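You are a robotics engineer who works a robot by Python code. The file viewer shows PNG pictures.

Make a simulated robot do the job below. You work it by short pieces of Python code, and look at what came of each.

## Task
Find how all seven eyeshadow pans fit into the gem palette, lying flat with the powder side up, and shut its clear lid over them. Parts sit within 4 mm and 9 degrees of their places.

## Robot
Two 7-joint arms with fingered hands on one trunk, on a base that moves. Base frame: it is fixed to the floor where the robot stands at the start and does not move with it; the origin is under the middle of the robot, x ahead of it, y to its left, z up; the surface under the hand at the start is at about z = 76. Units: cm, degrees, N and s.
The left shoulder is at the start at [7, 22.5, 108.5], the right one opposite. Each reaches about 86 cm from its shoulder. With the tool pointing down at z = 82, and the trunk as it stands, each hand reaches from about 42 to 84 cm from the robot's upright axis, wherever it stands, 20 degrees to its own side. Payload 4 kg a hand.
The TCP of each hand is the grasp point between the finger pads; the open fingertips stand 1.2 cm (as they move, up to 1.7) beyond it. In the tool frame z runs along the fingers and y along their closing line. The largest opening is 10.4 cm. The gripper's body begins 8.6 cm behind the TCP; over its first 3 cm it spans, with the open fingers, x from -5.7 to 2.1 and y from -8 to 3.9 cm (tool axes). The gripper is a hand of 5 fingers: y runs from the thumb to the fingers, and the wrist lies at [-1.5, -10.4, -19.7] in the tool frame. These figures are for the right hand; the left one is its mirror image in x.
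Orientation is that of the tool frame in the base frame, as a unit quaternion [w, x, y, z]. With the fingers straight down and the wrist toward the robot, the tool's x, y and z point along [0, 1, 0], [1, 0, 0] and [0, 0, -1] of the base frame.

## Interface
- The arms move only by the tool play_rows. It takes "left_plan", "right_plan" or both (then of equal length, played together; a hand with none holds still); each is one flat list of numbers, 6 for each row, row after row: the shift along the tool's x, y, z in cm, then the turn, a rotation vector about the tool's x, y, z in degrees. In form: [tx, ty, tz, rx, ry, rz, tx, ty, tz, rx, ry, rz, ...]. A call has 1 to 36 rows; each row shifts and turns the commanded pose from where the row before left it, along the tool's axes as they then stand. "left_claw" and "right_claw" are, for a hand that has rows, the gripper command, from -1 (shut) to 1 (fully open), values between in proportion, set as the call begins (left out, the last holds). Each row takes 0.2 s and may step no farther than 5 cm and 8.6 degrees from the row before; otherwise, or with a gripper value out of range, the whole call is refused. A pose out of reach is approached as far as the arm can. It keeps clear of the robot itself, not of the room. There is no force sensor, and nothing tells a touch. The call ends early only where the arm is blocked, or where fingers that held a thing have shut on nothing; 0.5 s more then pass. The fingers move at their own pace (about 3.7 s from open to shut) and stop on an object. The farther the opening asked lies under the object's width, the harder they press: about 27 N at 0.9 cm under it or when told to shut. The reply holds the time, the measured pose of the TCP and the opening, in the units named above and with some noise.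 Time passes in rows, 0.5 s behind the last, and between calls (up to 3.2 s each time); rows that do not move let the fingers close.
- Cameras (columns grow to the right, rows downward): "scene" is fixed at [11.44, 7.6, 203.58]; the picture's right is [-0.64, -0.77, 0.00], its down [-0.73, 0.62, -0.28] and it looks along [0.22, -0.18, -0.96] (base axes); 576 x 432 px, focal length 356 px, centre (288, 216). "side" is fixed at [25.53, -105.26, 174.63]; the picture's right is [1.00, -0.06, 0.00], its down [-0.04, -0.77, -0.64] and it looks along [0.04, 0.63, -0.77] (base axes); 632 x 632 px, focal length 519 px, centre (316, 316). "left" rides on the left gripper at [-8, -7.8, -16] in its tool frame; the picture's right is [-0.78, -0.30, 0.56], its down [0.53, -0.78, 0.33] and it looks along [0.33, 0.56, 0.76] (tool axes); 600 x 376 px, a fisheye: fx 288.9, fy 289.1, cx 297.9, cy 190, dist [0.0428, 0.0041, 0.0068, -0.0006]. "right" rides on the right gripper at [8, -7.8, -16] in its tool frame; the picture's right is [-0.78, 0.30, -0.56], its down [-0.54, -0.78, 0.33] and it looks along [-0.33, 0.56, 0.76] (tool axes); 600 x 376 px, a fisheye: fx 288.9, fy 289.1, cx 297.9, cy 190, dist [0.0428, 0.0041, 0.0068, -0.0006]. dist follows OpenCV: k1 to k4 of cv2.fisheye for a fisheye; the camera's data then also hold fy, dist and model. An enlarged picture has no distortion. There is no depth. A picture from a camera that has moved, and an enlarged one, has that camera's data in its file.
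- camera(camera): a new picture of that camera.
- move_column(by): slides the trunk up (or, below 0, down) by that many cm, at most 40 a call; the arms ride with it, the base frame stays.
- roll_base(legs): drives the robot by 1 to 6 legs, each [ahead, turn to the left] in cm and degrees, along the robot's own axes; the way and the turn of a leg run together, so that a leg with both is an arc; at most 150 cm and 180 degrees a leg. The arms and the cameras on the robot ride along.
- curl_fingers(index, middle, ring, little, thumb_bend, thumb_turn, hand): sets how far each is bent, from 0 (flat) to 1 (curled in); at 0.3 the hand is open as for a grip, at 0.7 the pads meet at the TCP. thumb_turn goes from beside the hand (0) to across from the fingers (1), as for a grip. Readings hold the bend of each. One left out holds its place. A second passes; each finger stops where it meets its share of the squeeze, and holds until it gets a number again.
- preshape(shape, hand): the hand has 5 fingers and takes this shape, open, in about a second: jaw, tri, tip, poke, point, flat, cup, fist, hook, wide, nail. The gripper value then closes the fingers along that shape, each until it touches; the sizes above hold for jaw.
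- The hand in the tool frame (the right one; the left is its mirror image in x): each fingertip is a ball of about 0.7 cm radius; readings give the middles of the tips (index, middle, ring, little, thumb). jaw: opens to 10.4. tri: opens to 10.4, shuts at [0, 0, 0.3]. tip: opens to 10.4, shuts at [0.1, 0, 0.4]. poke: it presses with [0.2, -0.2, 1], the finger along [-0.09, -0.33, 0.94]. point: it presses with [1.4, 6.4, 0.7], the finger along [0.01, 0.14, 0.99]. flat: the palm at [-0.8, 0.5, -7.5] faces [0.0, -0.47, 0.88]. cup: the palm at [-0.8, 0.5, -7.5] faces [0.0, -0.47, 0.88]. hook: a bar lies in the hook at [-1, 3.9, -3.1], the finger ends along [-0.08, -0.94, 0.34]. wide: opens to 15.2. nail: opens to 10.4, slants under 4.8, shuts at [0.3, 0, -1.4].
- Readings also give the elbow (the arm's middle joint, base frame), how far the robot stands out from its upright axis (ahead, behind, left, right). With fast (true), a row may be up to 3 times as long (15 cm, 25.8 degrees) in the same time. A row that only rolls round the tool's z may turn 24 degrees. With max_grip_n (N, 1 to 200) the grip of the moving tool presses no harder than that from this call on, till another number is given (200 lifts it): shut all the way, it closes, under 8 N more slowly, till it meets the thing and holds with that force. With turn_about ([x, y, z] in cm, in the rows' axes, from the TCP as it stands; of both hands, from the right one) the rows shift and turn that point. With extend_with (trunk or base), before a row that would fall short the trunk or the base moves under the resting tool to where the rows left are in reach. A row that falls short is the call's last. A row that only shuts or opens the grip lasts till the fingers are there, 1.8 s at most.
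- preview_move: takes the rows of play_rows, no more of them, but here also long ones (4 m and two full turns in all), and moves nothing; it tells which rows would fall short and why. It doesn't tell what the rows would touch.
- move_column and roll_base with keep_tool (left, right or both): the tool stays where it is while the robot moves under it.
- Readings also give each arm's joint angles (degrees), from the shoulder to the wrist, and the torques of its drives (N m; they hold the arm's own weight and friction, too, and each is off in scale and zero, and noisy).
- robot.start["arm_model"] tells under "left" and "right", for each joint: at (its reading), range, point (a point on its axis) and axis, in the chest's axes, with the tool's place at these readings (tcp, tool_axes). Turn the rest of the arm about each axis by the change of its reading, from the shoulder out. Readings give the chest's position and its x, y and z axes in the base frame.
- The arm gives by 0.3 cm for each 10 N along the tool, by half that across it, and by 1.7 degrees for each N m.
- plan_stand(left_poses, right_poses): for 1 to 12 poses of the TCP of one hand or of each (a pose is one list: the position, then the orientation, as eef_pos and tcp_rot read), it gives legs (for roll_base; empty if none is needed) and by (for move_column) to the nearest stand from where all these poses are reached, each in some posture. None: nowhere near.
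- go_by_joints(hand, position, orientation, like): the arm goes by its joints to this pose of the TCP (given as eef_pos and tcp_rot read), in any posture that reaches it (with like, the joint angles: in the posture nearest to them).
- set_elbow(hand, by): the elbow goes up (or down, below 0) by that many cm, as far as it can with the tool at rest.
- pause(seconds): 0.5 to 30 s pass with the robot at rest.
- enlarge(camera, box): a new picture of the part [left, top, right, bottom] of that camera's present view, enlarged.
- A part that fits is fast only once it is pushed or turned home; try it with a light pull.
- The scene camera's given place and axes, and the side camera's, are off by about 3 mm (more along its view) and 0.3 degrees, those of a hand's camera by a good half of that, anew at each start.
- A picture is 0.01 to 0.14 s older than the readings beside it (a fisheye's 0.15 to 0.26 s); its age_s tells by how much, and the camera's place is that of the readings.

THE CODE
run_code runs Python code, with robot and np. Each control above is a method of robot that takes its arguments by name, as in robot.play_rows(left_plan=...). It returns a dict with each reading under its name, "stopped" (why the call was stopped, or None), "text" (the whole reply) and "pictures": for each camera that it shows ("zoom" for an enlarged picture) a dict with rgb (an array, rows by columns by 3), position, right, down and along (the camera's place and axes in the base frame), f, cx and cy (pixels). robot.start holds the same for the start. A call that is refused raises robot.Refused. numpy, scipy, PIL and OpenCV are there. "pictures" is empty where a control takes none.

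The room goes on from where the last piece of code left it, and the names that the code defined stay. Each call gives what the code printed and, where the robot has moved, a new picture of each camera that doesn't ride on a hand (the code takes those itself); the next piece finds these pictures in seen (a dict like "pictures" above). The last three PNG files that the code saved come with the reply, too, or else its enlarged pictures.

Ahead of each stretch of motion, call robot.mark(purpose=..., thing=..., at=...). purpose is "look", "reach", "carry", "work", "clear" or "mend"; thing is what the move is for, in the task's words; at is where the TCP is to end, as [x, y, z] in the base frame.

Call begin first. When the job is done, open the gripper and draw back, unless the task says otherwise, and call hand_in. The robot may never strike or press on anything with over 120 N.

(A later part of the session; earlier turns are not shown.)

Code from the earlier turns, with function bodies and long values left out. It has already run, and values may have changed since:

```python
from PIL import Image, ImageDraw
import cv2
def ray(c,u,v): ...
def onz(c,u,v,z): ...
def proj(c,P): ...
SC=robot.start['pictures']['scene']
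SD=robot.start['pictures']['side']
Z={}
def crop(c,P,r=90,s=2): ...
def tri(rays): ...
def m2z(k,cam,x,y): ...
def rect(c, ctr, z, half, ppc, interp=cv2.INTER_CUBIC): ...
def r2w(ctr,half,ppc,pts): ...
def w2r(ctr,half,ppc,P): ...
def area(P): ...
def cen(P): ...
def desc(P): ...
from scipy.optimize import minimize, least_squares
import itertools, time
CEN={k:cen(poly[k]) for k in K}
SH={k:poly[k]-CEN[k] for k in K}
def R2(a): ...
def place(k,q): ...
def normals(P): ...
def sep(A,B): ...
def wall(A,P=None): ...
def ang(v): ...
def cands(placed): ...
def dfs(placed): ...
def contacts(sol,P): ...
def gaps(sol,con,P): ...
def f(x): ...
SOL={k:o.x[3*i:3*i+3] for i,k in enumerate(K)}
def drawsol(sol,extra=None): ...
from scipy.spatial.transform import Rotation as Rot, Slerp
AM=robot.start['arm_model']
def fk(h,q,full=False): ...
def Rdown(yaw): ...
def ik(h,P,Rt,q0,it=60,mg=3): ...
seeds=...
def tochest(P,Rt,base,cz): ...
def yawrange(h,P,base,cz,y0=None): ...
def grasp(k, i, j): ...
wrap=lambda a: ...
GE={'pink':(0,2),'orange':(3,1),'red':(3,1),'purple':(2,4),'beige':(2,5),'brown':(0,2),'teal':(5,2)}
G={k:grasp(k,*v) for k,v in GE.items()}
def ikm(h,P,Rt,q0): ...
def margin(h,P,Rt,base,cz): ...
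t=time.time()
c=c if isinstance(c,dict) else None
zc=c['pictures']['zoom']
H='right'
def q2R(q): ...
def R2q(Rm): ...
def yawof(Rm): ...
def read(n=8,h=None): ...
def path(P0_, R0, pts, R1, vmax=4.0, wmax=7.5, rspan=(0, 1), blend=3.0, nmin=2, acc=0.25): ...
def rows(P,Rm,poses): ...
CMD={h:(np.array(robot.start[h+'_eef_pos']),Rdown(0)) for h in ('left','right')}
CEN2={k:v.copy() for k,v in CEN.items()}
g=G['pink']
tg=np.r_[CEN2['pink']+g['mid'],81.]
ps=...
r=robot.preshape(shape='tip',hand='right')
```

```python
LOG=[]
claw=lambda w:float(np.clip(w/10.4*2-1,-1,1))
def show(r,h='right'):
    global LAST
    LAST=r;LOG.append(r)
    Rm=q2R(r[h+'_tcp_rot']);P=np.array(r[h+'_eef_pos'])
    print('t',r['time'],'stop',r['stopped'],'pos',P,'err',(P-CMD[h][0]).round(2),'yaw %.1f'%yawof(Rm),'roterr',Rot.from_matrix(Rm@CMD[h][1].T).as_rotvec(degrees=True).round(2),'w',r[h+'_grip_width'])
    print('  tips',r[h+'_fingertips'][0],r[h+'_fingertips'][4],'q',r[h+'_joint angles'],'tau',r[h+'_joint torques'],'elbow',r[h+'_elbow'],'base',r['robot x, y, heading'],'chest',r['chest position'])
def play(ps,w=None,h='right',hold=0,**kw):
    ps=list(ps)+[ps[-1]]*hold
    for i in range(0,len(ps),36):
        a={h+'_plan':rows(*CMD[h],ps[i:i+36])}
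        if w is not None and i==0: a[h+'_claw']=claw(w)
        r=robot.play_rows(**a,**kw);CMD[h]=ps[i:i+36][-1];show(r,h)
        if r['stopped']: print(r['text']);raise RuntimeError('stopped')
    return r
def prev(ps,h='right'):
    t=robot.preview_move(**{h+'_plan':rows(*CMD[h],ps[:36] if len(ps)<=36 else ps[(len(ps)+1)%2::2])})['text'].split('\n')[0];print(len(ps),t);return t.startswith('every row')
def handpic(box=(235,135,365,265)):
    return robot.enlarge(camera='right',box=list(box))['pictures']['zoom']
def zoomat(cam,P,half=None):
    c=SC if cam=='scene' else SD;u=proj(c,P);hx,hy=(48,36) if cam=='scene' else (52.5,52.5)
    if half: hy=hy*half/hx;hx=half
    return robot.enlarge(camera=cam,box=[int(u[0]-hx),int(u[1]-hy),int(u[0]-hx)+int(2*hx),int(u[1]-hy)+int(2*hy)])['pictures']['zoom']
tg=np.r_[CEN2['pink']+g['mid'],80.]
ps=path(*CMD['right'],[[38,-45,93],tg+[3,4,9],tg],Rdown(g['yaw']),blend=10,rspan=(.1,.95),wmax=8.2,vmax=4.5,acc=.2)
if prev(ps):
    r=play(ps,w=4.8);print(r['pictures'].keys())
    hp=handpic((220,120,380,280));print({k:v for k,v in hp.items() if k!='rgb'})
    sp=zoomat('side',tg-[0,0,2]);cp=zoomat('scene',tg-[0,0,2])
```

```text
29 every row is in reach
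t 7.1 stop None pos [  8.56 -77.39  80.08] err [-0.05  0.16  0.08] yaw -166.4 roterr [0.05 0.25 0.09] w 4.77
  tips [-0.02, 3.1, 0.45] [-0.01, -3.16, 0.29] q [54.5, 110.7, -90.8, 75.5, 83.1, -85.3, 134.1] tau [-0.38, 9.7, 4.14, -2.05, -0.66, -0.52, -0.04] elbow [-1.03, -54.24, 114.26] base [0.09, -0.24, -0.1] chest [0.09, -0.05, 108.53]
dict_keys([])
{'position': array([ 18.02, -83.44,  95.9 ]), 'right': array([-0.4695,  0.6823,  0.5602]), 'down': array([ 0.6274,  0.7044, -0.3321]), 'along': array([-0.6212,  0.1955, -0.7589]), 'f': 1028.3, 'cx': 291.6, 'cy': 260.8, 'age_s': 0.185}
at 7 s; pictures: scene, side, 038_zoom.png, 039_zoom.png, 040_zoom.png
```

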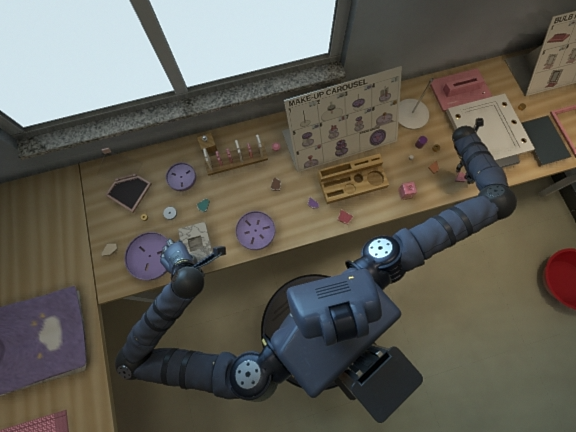

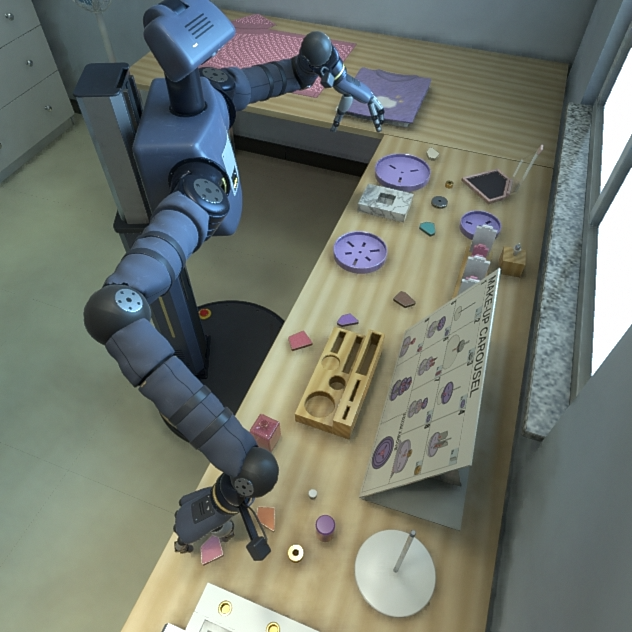

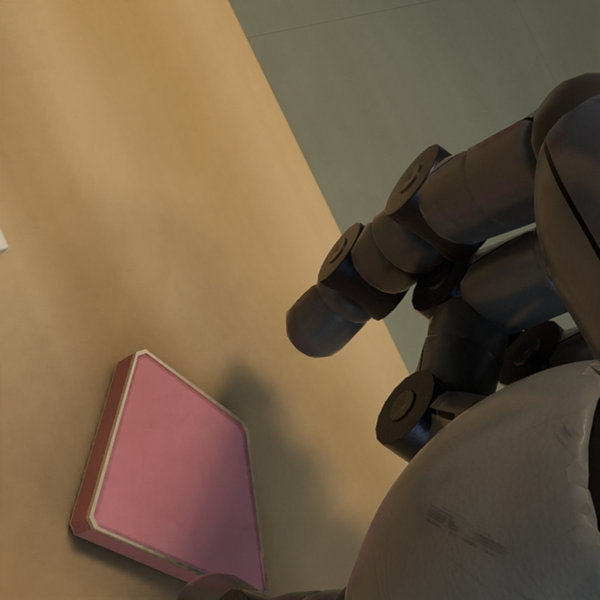

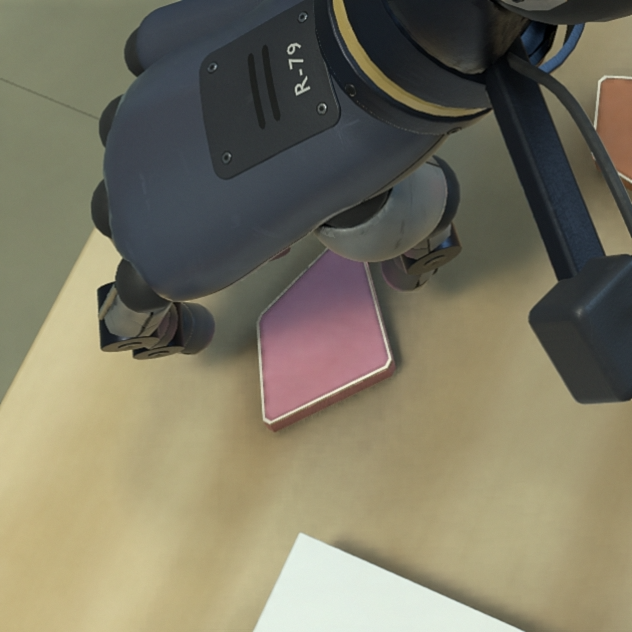

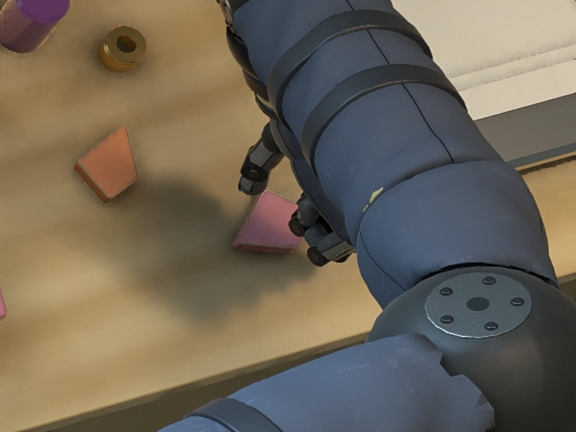

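```python
def tips(r=None,h='right'):
    r=r or LAST;Rm=q2R(r[h+'_tcp_rot']);P=np.array(r[h+'_eef_pos']);F=np.array(r[h+'_fingertips'])[[0,4]];return P+F@Rm.T
def bright(a,g=0.65): return (255*(np.asarray(a)/255.)**g).astype(np.uint8)
def overlay(c,balls=(),polys=(),s=2,g=.65):
    im=Image.fromarray(bright(c['rgb'],g));im=im.resize((int(im.width*s),int(im.height*s)),Image.BICUBIC);d=ImageDraw.Draw(im)
    for b in balls:
        v=b-c['position'];v/=np.linalg.norm(v);e1=np.cross(v,[0,0,1.]);e1/=np.linalg.norm(e1);e2=np.cross(v,e1)
        u=proj(c,[b+.7*(e1*np.cos(t)+e2*np.sin(t)) for t in np.linspace(0,2*np.pi,40)])*s-.5
        d.line([tuple(p) for p in u],fill=(0,255,0))
    for P,z in polys:
        u=proj(c,np.c_[P,np.full(len(P),z)] if z is not None else P)*s-.5;d.line([tuple(p) for p in u]+[tuple(u[0])],fill=(0,255,255))
    return im
hp=handpic((205,180,335,310))
Z['beige','side']=zoomat('side',[*CEN['beige'],77.2])
pp=[(SH['pink']+CEN2['pink'],77.03),(SH['pink']+CEN2['pink'],76.03)]
overlay(hp,tips(),pp).save('a.png');overlay(sp,tips(),pp).save('b.png')
hw=handpic((60,30,420,376));overlay(hw,tips(),pp+[(SH['orange']+CEN2['orange'],77.03)]).save('c.png')
```

```text
at 7 s; pictures: a.png, b.png, c.png
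```

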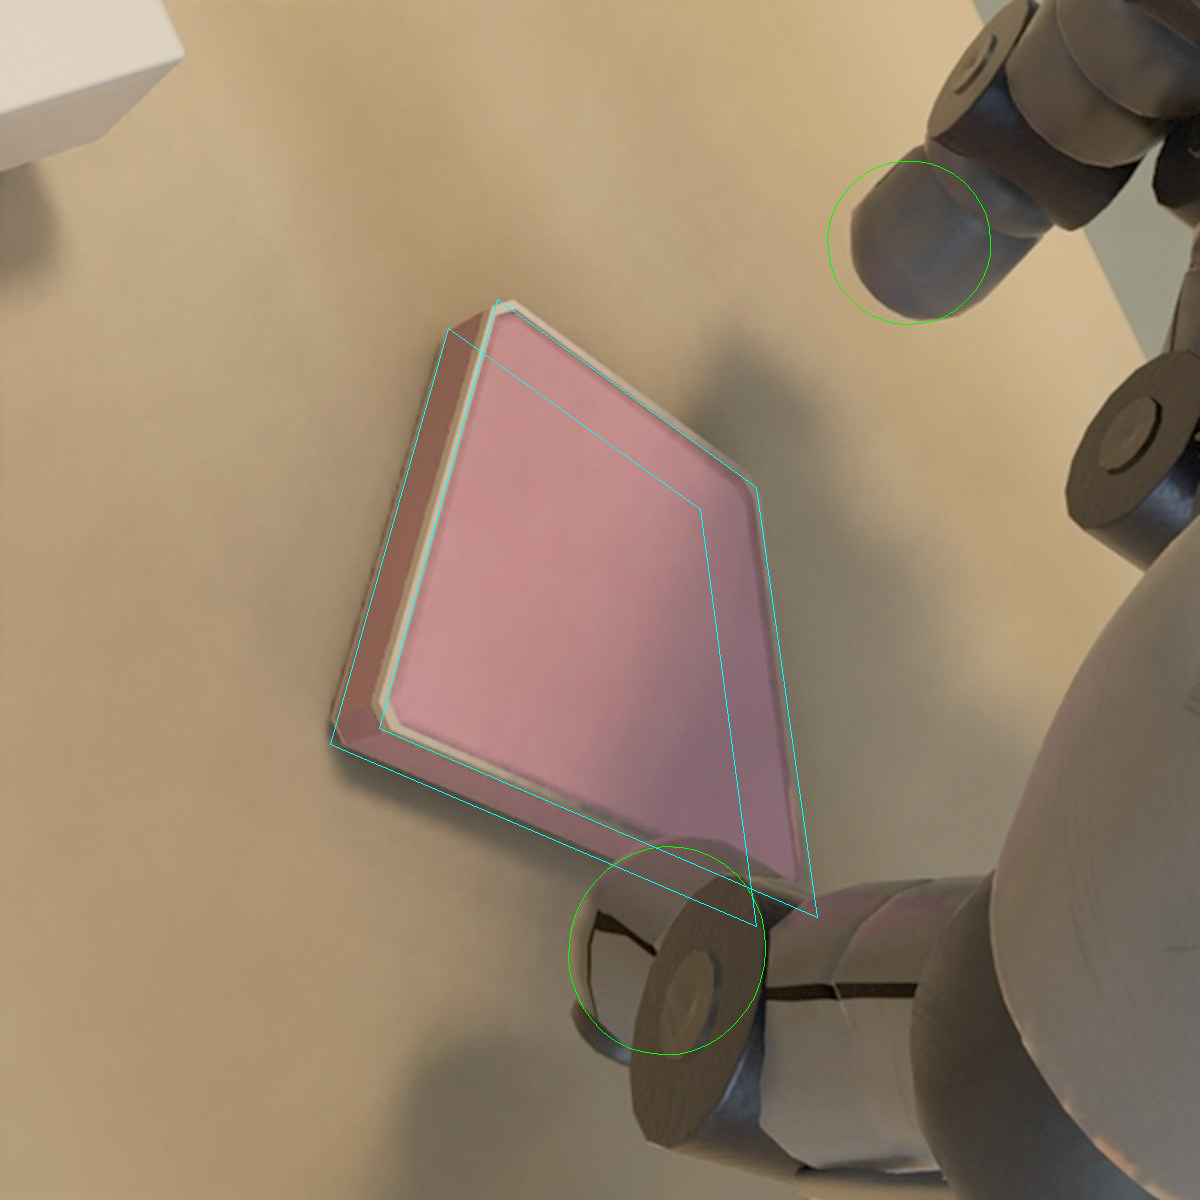

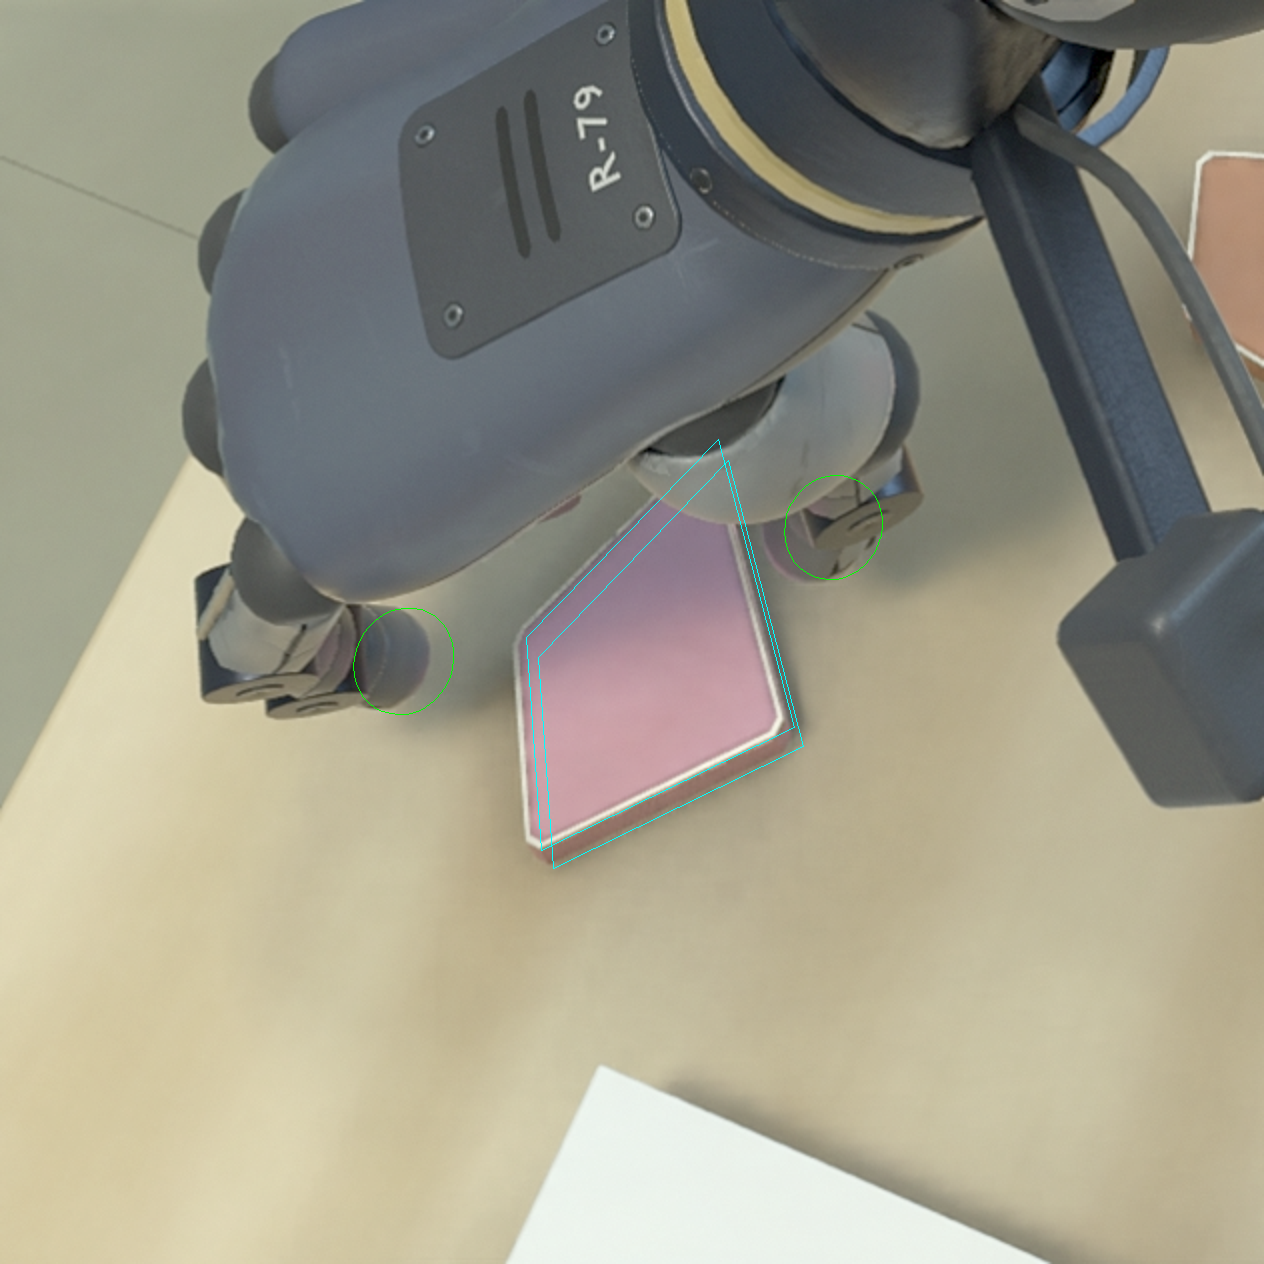

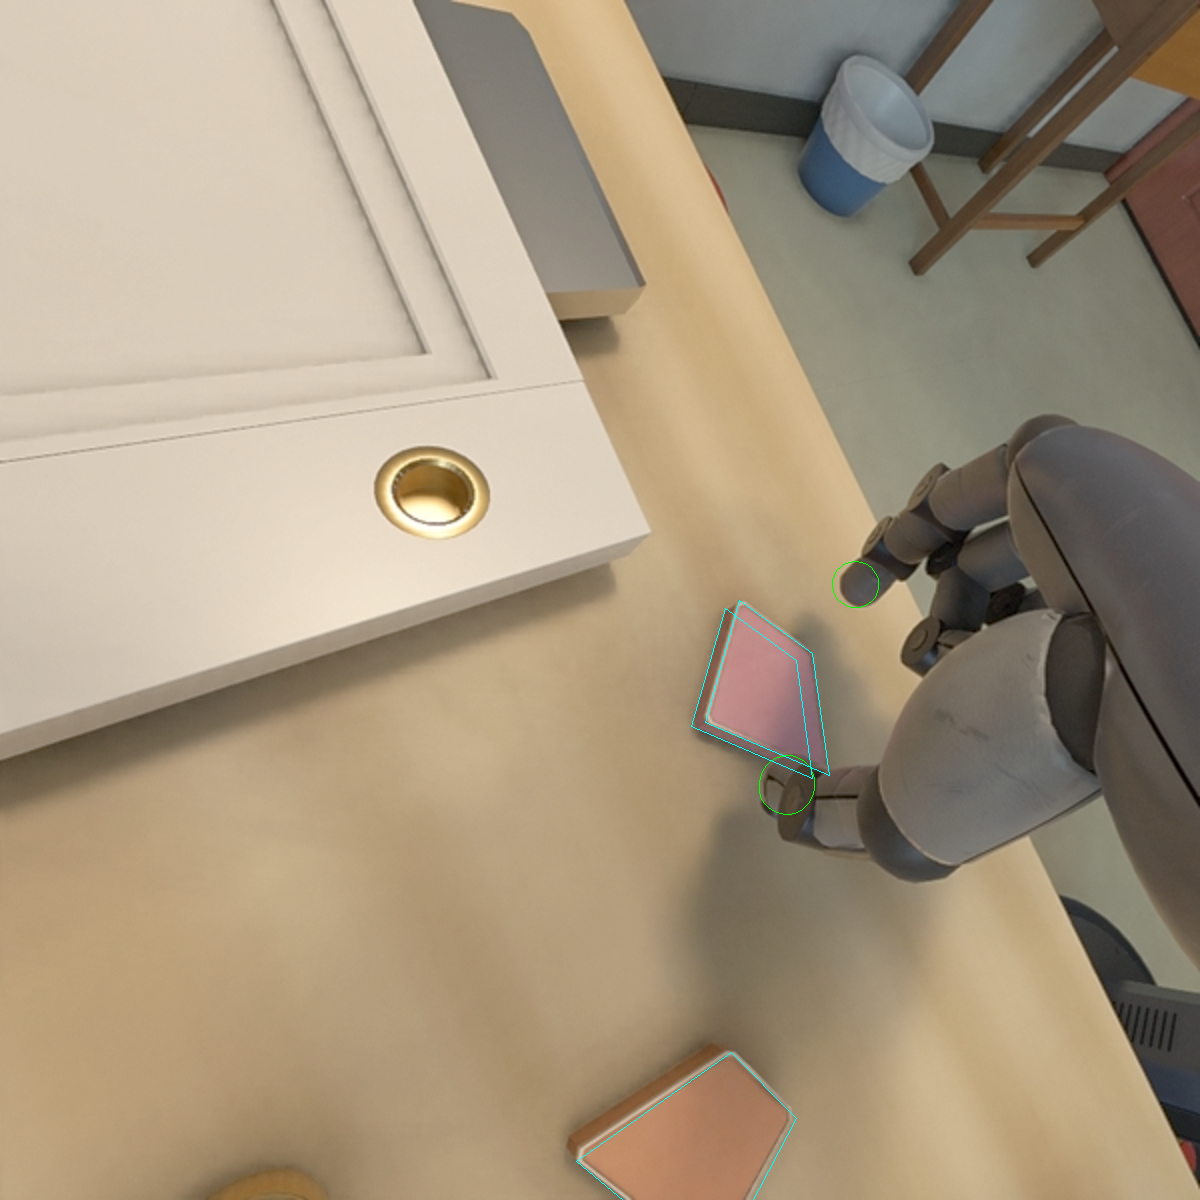

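```python
def meas(h='right'): return np.array(LAST[h+'_eef_pos']),q2R(LAST[h+'_tcp_rot'])
def Rx(a): return Rot.from_euler('x',a,degrees=True).as_matrix()
def Ry(a): return Rot.from_euler('y',a,degrees=True).as_matrix()
def Rz(a): return Rot.from_euler('z',a,degrees=True).as_matrix()
LEV=Rx(-1.7)  # levels the two fingertip centres
def corr(P,Rm,h='right'):
    p,r=meas(h);return CMD[h][0]+(np.array(P)-p),Rm@r.T@CMD[h][1]
Pt,Rt=corr(np.r_[CEN2['pink']+g['mid']+[.03,0],77.17],Rdown(g['yaw'])@LEV)
print((np.array([[0,2.45,.45],[0,-2.45,.3]])@(Rdown(g['yaw'])@LEV).T).round(2))
r=play(path(*CMD['right'],[Pt],Rt,vmax=1.0))
h1=handpic((225,150,355,280))
r=play([CMD['right']],w=0,max_grip_n=6,hold=2)
h2=handpic((225,150,355,280));sp=zoomat('side',tg-[0,0,2])
overlay(h1,tips(LOG[-2]),pp).save('a.png');overlay(h2,tips(),pp).save('b.png');overlay(sp,tips(),pp).save('c.png')
```

```text
[[-2.39 -0.57 -0.38]
 [ 2.37  0.57 -0.37]]
t 8.3 stop None pos [  8.57 -77.56  77.31] err [-0.11  0.15  0.22] yaw -166.4 roterr [ 0.14 -0.13  0.26] w 4.77
  tips [-0.02, 3.1, 0.45] [-0.01, -3.16, 0.29] q [53.7, 107.4, -94.5, 73.5, 83.6, -81.9, 136.0] tau [0.54, 9.06, 2.89, -2.17, -0.38, -0.45, -0.08] elbow [0.54, -54.48, 113.12] base [0.09, -0.24, -0.1] chest [0.08, 0.02, 108.54]
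t 10.4 stop None pos [  8.81 -77.46  77.18] err [0.13 0.25 0.09] yaw -166.4 roterr [ 0.09 -0.38  0.27] w 3.05
  tips [0.01, 2.01, 0.29] [0.01, -2.62, 0.31] q [53.7, 107.4, -94.4, 73.5, 83.7, -81.9, 136.0] tau [-0.18, 9.57, 2.57, -2.11, -0.63, -0.63, -0.04] elbow [0.54, -54.48, 113.12] base [0.09, -0.24, -0.1] chest [0.1, 0.01, 108.53]
at 10 s; pictures: scene, side, a.png, b.png, c.png
```

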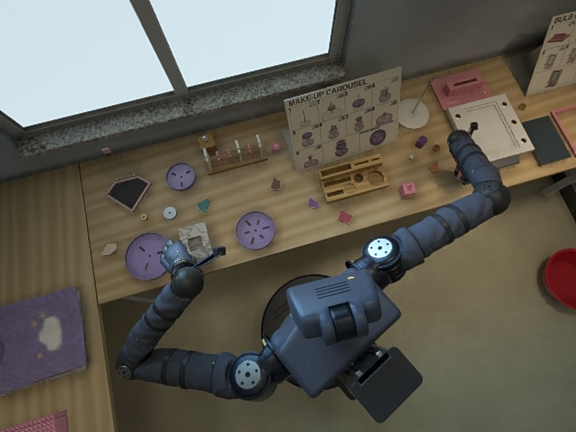

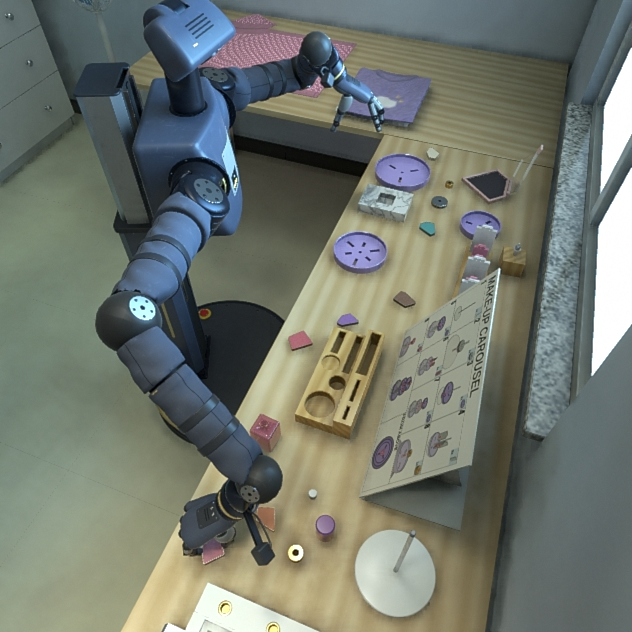

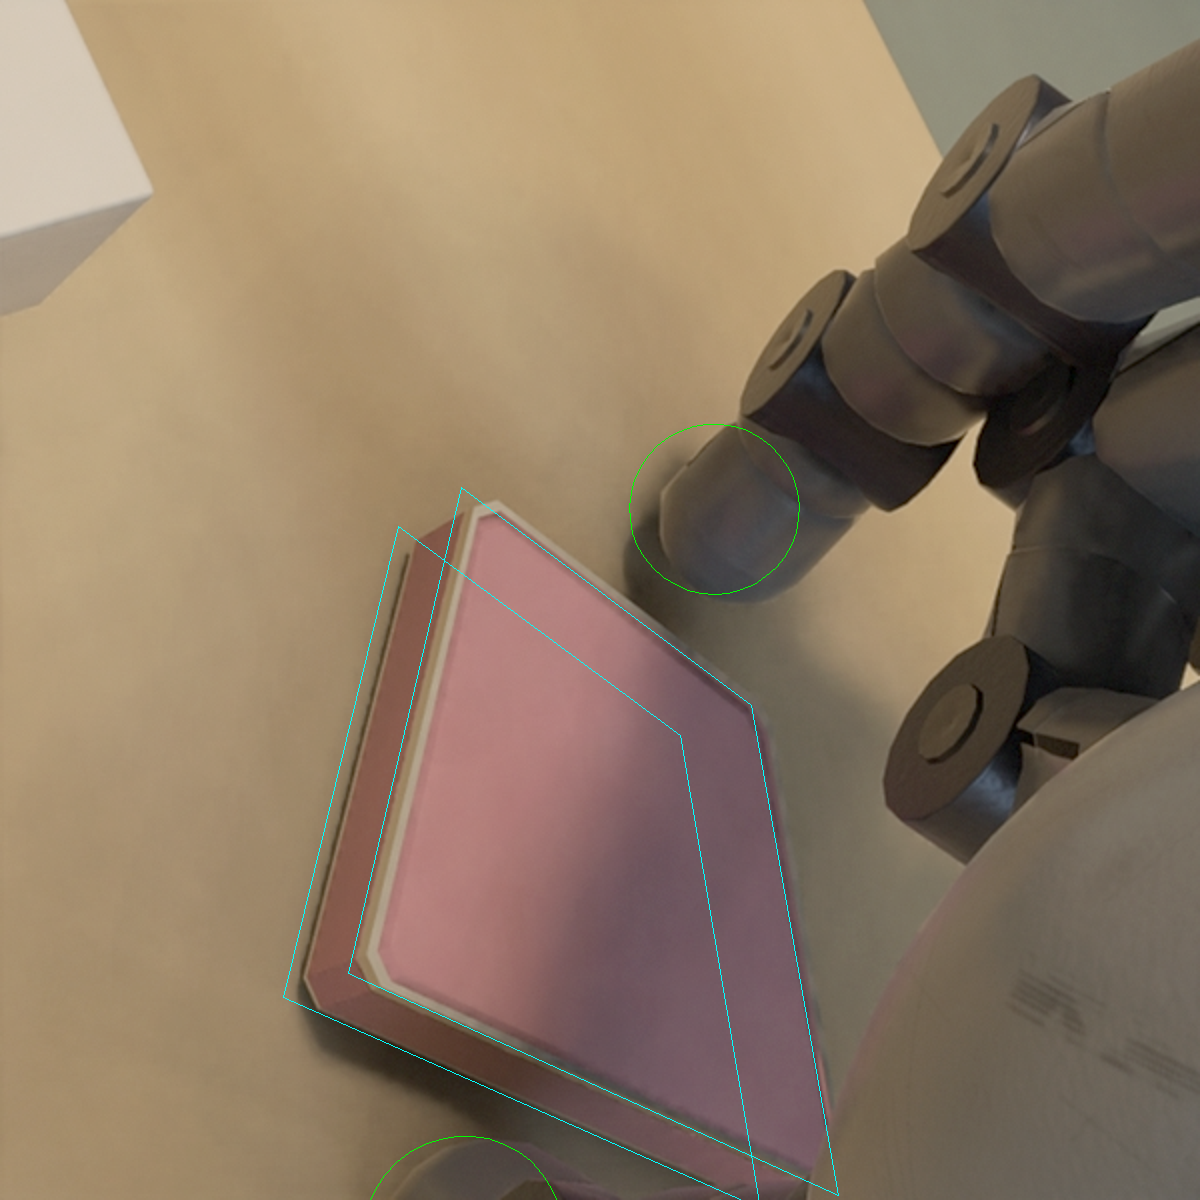

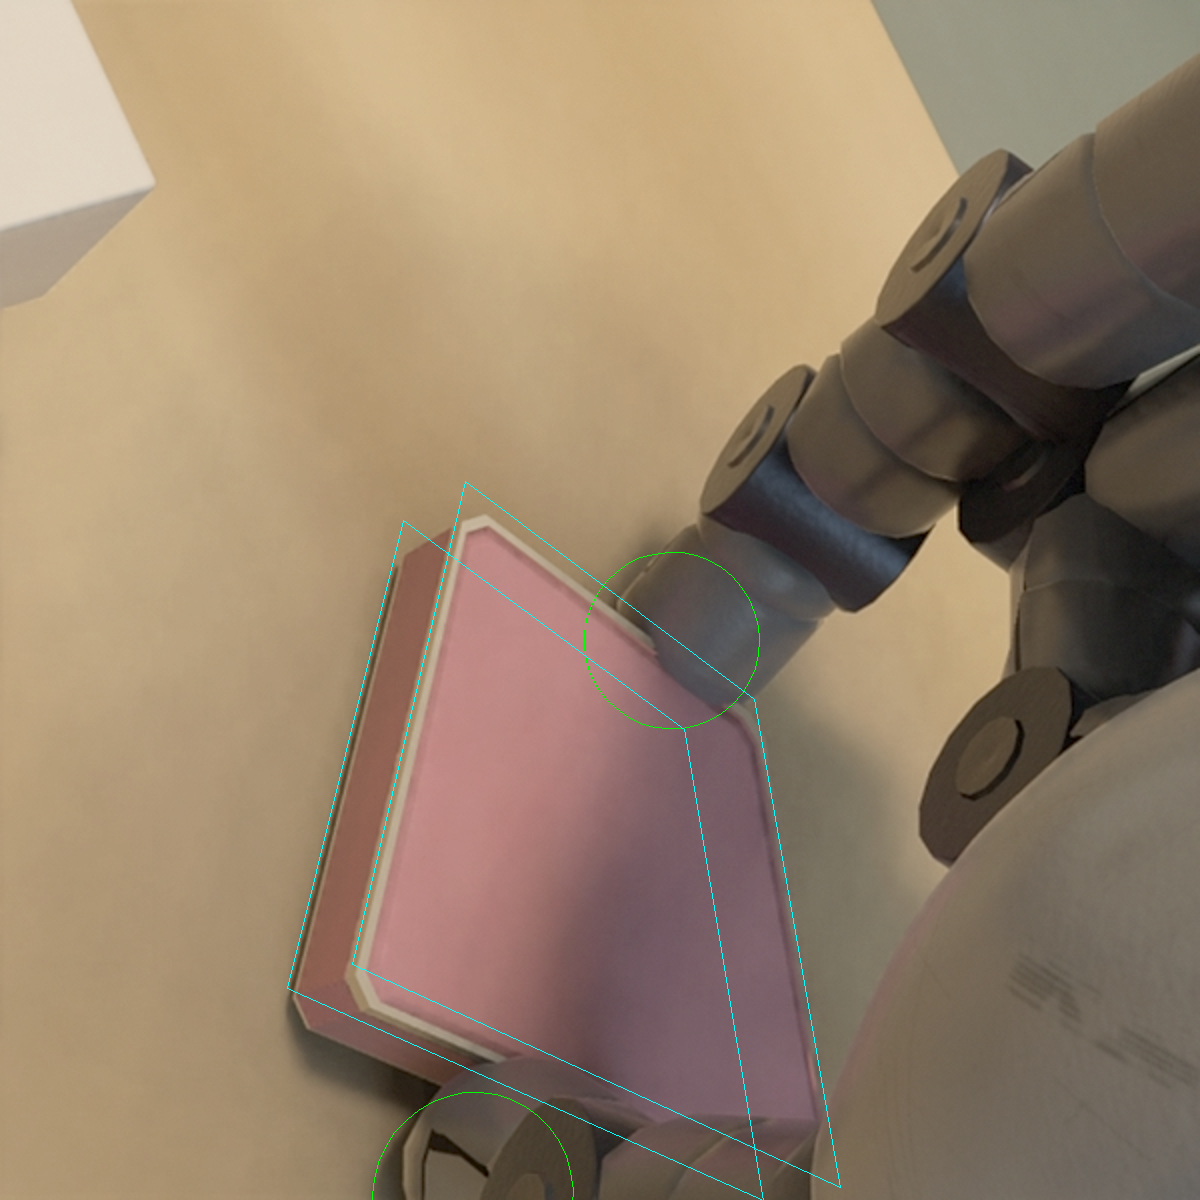

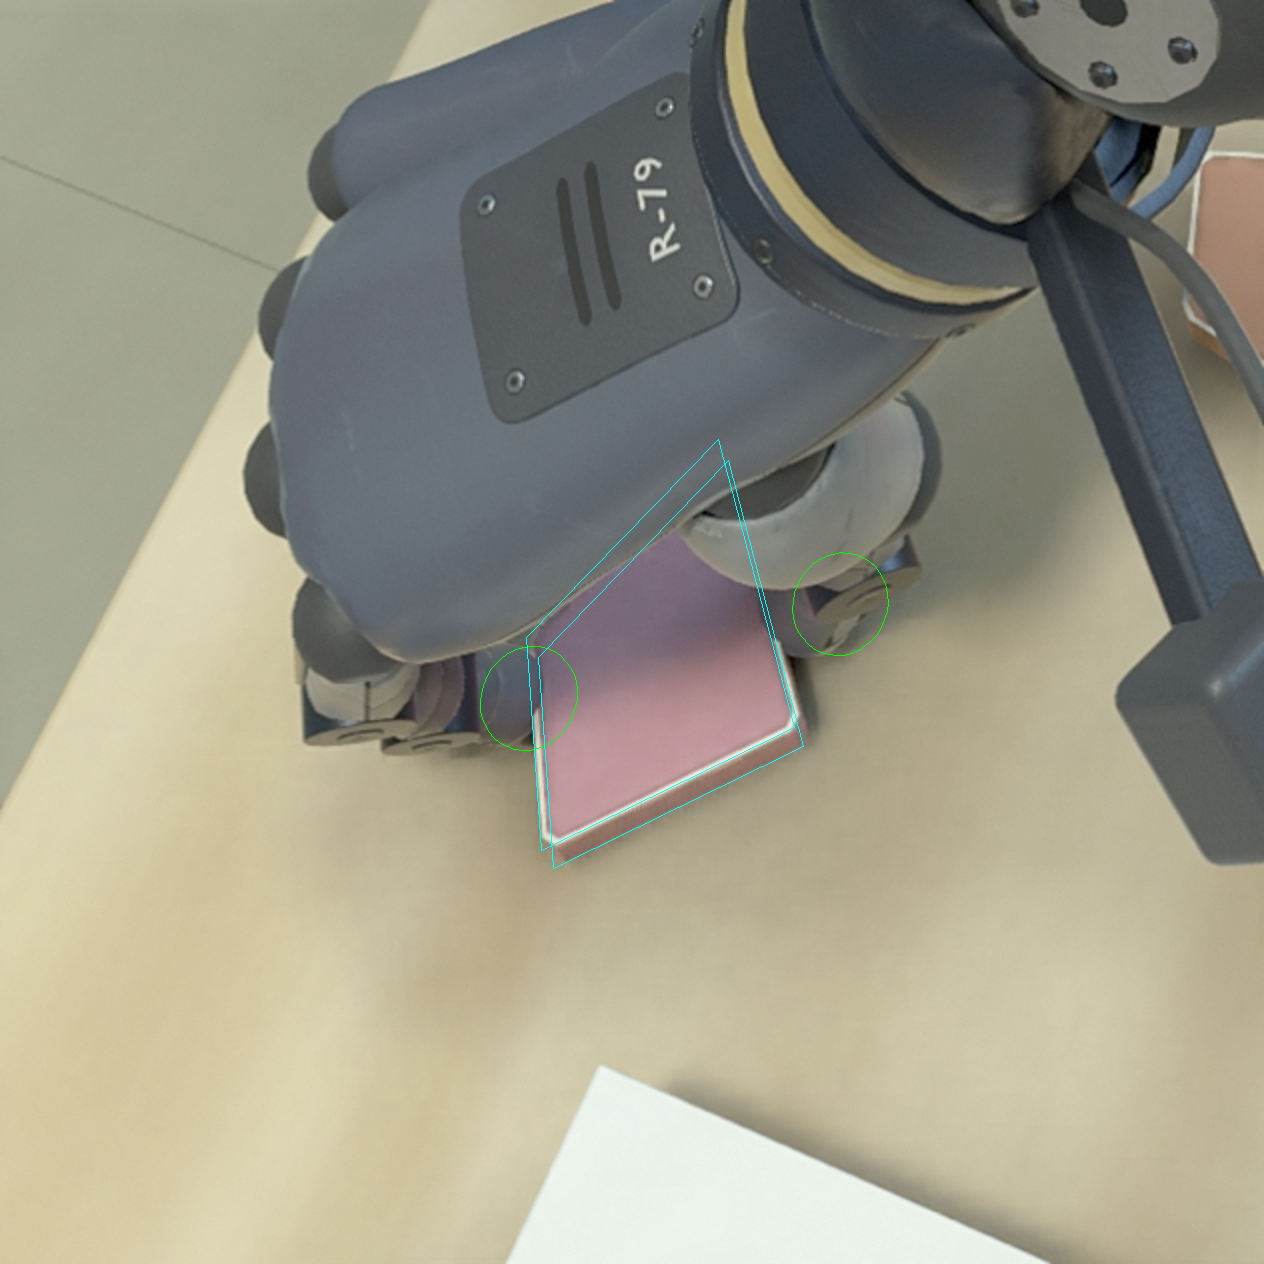

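```python
robot.mark(purpose='carry',thing='pink eyeshadow pan',at=[88.7,27.8,78.8])
def camR(c):
    M=np.array([c['right'],c['down'],c['along']]).T;u,_,v=np.linalg.svd(M);return u@v
P,Rm=CMD['right']
r=play(path(P,Rm,[P+[0,0,4]],Rm,vmax=1.0))
BOX=(215,170,345,300)
h3=handpic(BOX);sp=zoomat('side',tg-[0,0,2]);cp=zoomat('scene',tg-[0,0,2])
for c,r in ((hp,LOG[0]),(h1,LOG[1]),(h2,LOG[2]),(h3,LOG[3])):
    Rm=q2R(r['right_tcp_rot']);print((Rm.T@(c['position']-r['right_eef_pos'])).round(2),Rot.from_matrix(Rm.T@camR(c)).as_rotvec(degrees=True).round(2))
overlay(h3,tips()).save('a.png');overlay(sp,tips()).save('b.png');overlay(cp,tips()).save('c.png')
print(LAST['text'])
```

```text
t 11.9 stop None pos [  8.77 -77.62  81.24] err [0.09 0.09 0.15] yaw -166.4 roterr [ 0.23 -0.2   0.26] w 3.05
  tips [0.01, 2.01, 0.29] [0.03, -2.43, 0.25] q [53.4, 110.9, -88.3, 75.8, 82.2, -87.5, 134.1] tau [-0.21, 10.77, 4.3, -2.15, -0.76, -0.66, -0.05] elbow [-1.04, -53.94, 114.58] base [0.09, -0.24, -0.1] chest [0.09, -0.05, 108.53]
[  8.07  -7.71 -15.87] [-38.63  38.33 143.48]
[  7.9   -7.72 -15.81] [-38.51  38.34 143.7 ]
[  7.97  -7.58 -15.94] [-38.57  38.52 143.6 ]
[  7.91  -7.73 -15.87] [-38.61  38.57 143.52]
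time: 11.9
left_eef_pos: [43.61, 18.27, 100.4]
left_tcp_rot: [0.0, 0.708, 0.707, 0.001]
left_grip_width: 10.37
left_shape: jaw
left_bend: [0.3, 0.3, 0.3, 0.3, 0.3, 0.97]
left_fingertips: [[-0.58, 5.77, 0.26], [1.09, 5.93, 0.42], [2.84, 6.06, -0.03], [4.29, 5.69, -1.89], [-0.01, -5.88, 0.16]]
left_joint angles: [72.2, 45.6, -41.9, 133.8, 64.8, -115.1, 66.7]
left_joint torques: [11.97, 2.02, 7.55, -1.85, -0.81, 0.38, 0.13]
left_elbow: [30.48, 45.17, 102.47]
right_eef_pos: [8.77, -77.62, 81.24]
right_tcp_rot: [0.008, 0.786, -0.618, -0.007]
right_grip_width: 3.05
right_shape: tip
right_bend: [0.59, 1.0, 1.0, 1.0, 0.57, 1.0]
right_fingertips: [[0.01, 2.01, 0.29], [-0.91, -0.22, -5.93], [-2.46, -0.56, -6.62], [-3.6, -0.51, -7.07], [0.03, -2.43, 0.25]]
right_joint angles: [53.4, 110.9, -88.3, 75.8, 82.2, -87.5, 134.1]
right_joint torques: [-0.21, 10.77, 4.3, -2.15, -0.76, -0.66, -0.05]
right_elbow: [-1.04, -53.94, 114.58]
right joints allow a turn about the tool's z of: [70.0, -100.0]
trunk travel left (down, up): [-58.0, 36.0]
robot x, y, heading: [0.09, -0.24, -0.1]
stands out: [51.3, 27.0, 52.8, 80.8]
chest position: [0.09, -0.05, 108.53]
chest axes: [[1.0, 0.0, -0.0001], [0.0, 1.0, 0.0002], [0.0001, -0.0002, 1.0]]
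at 12 s; pictures: scene, side, a.png, b.png, c.png
```

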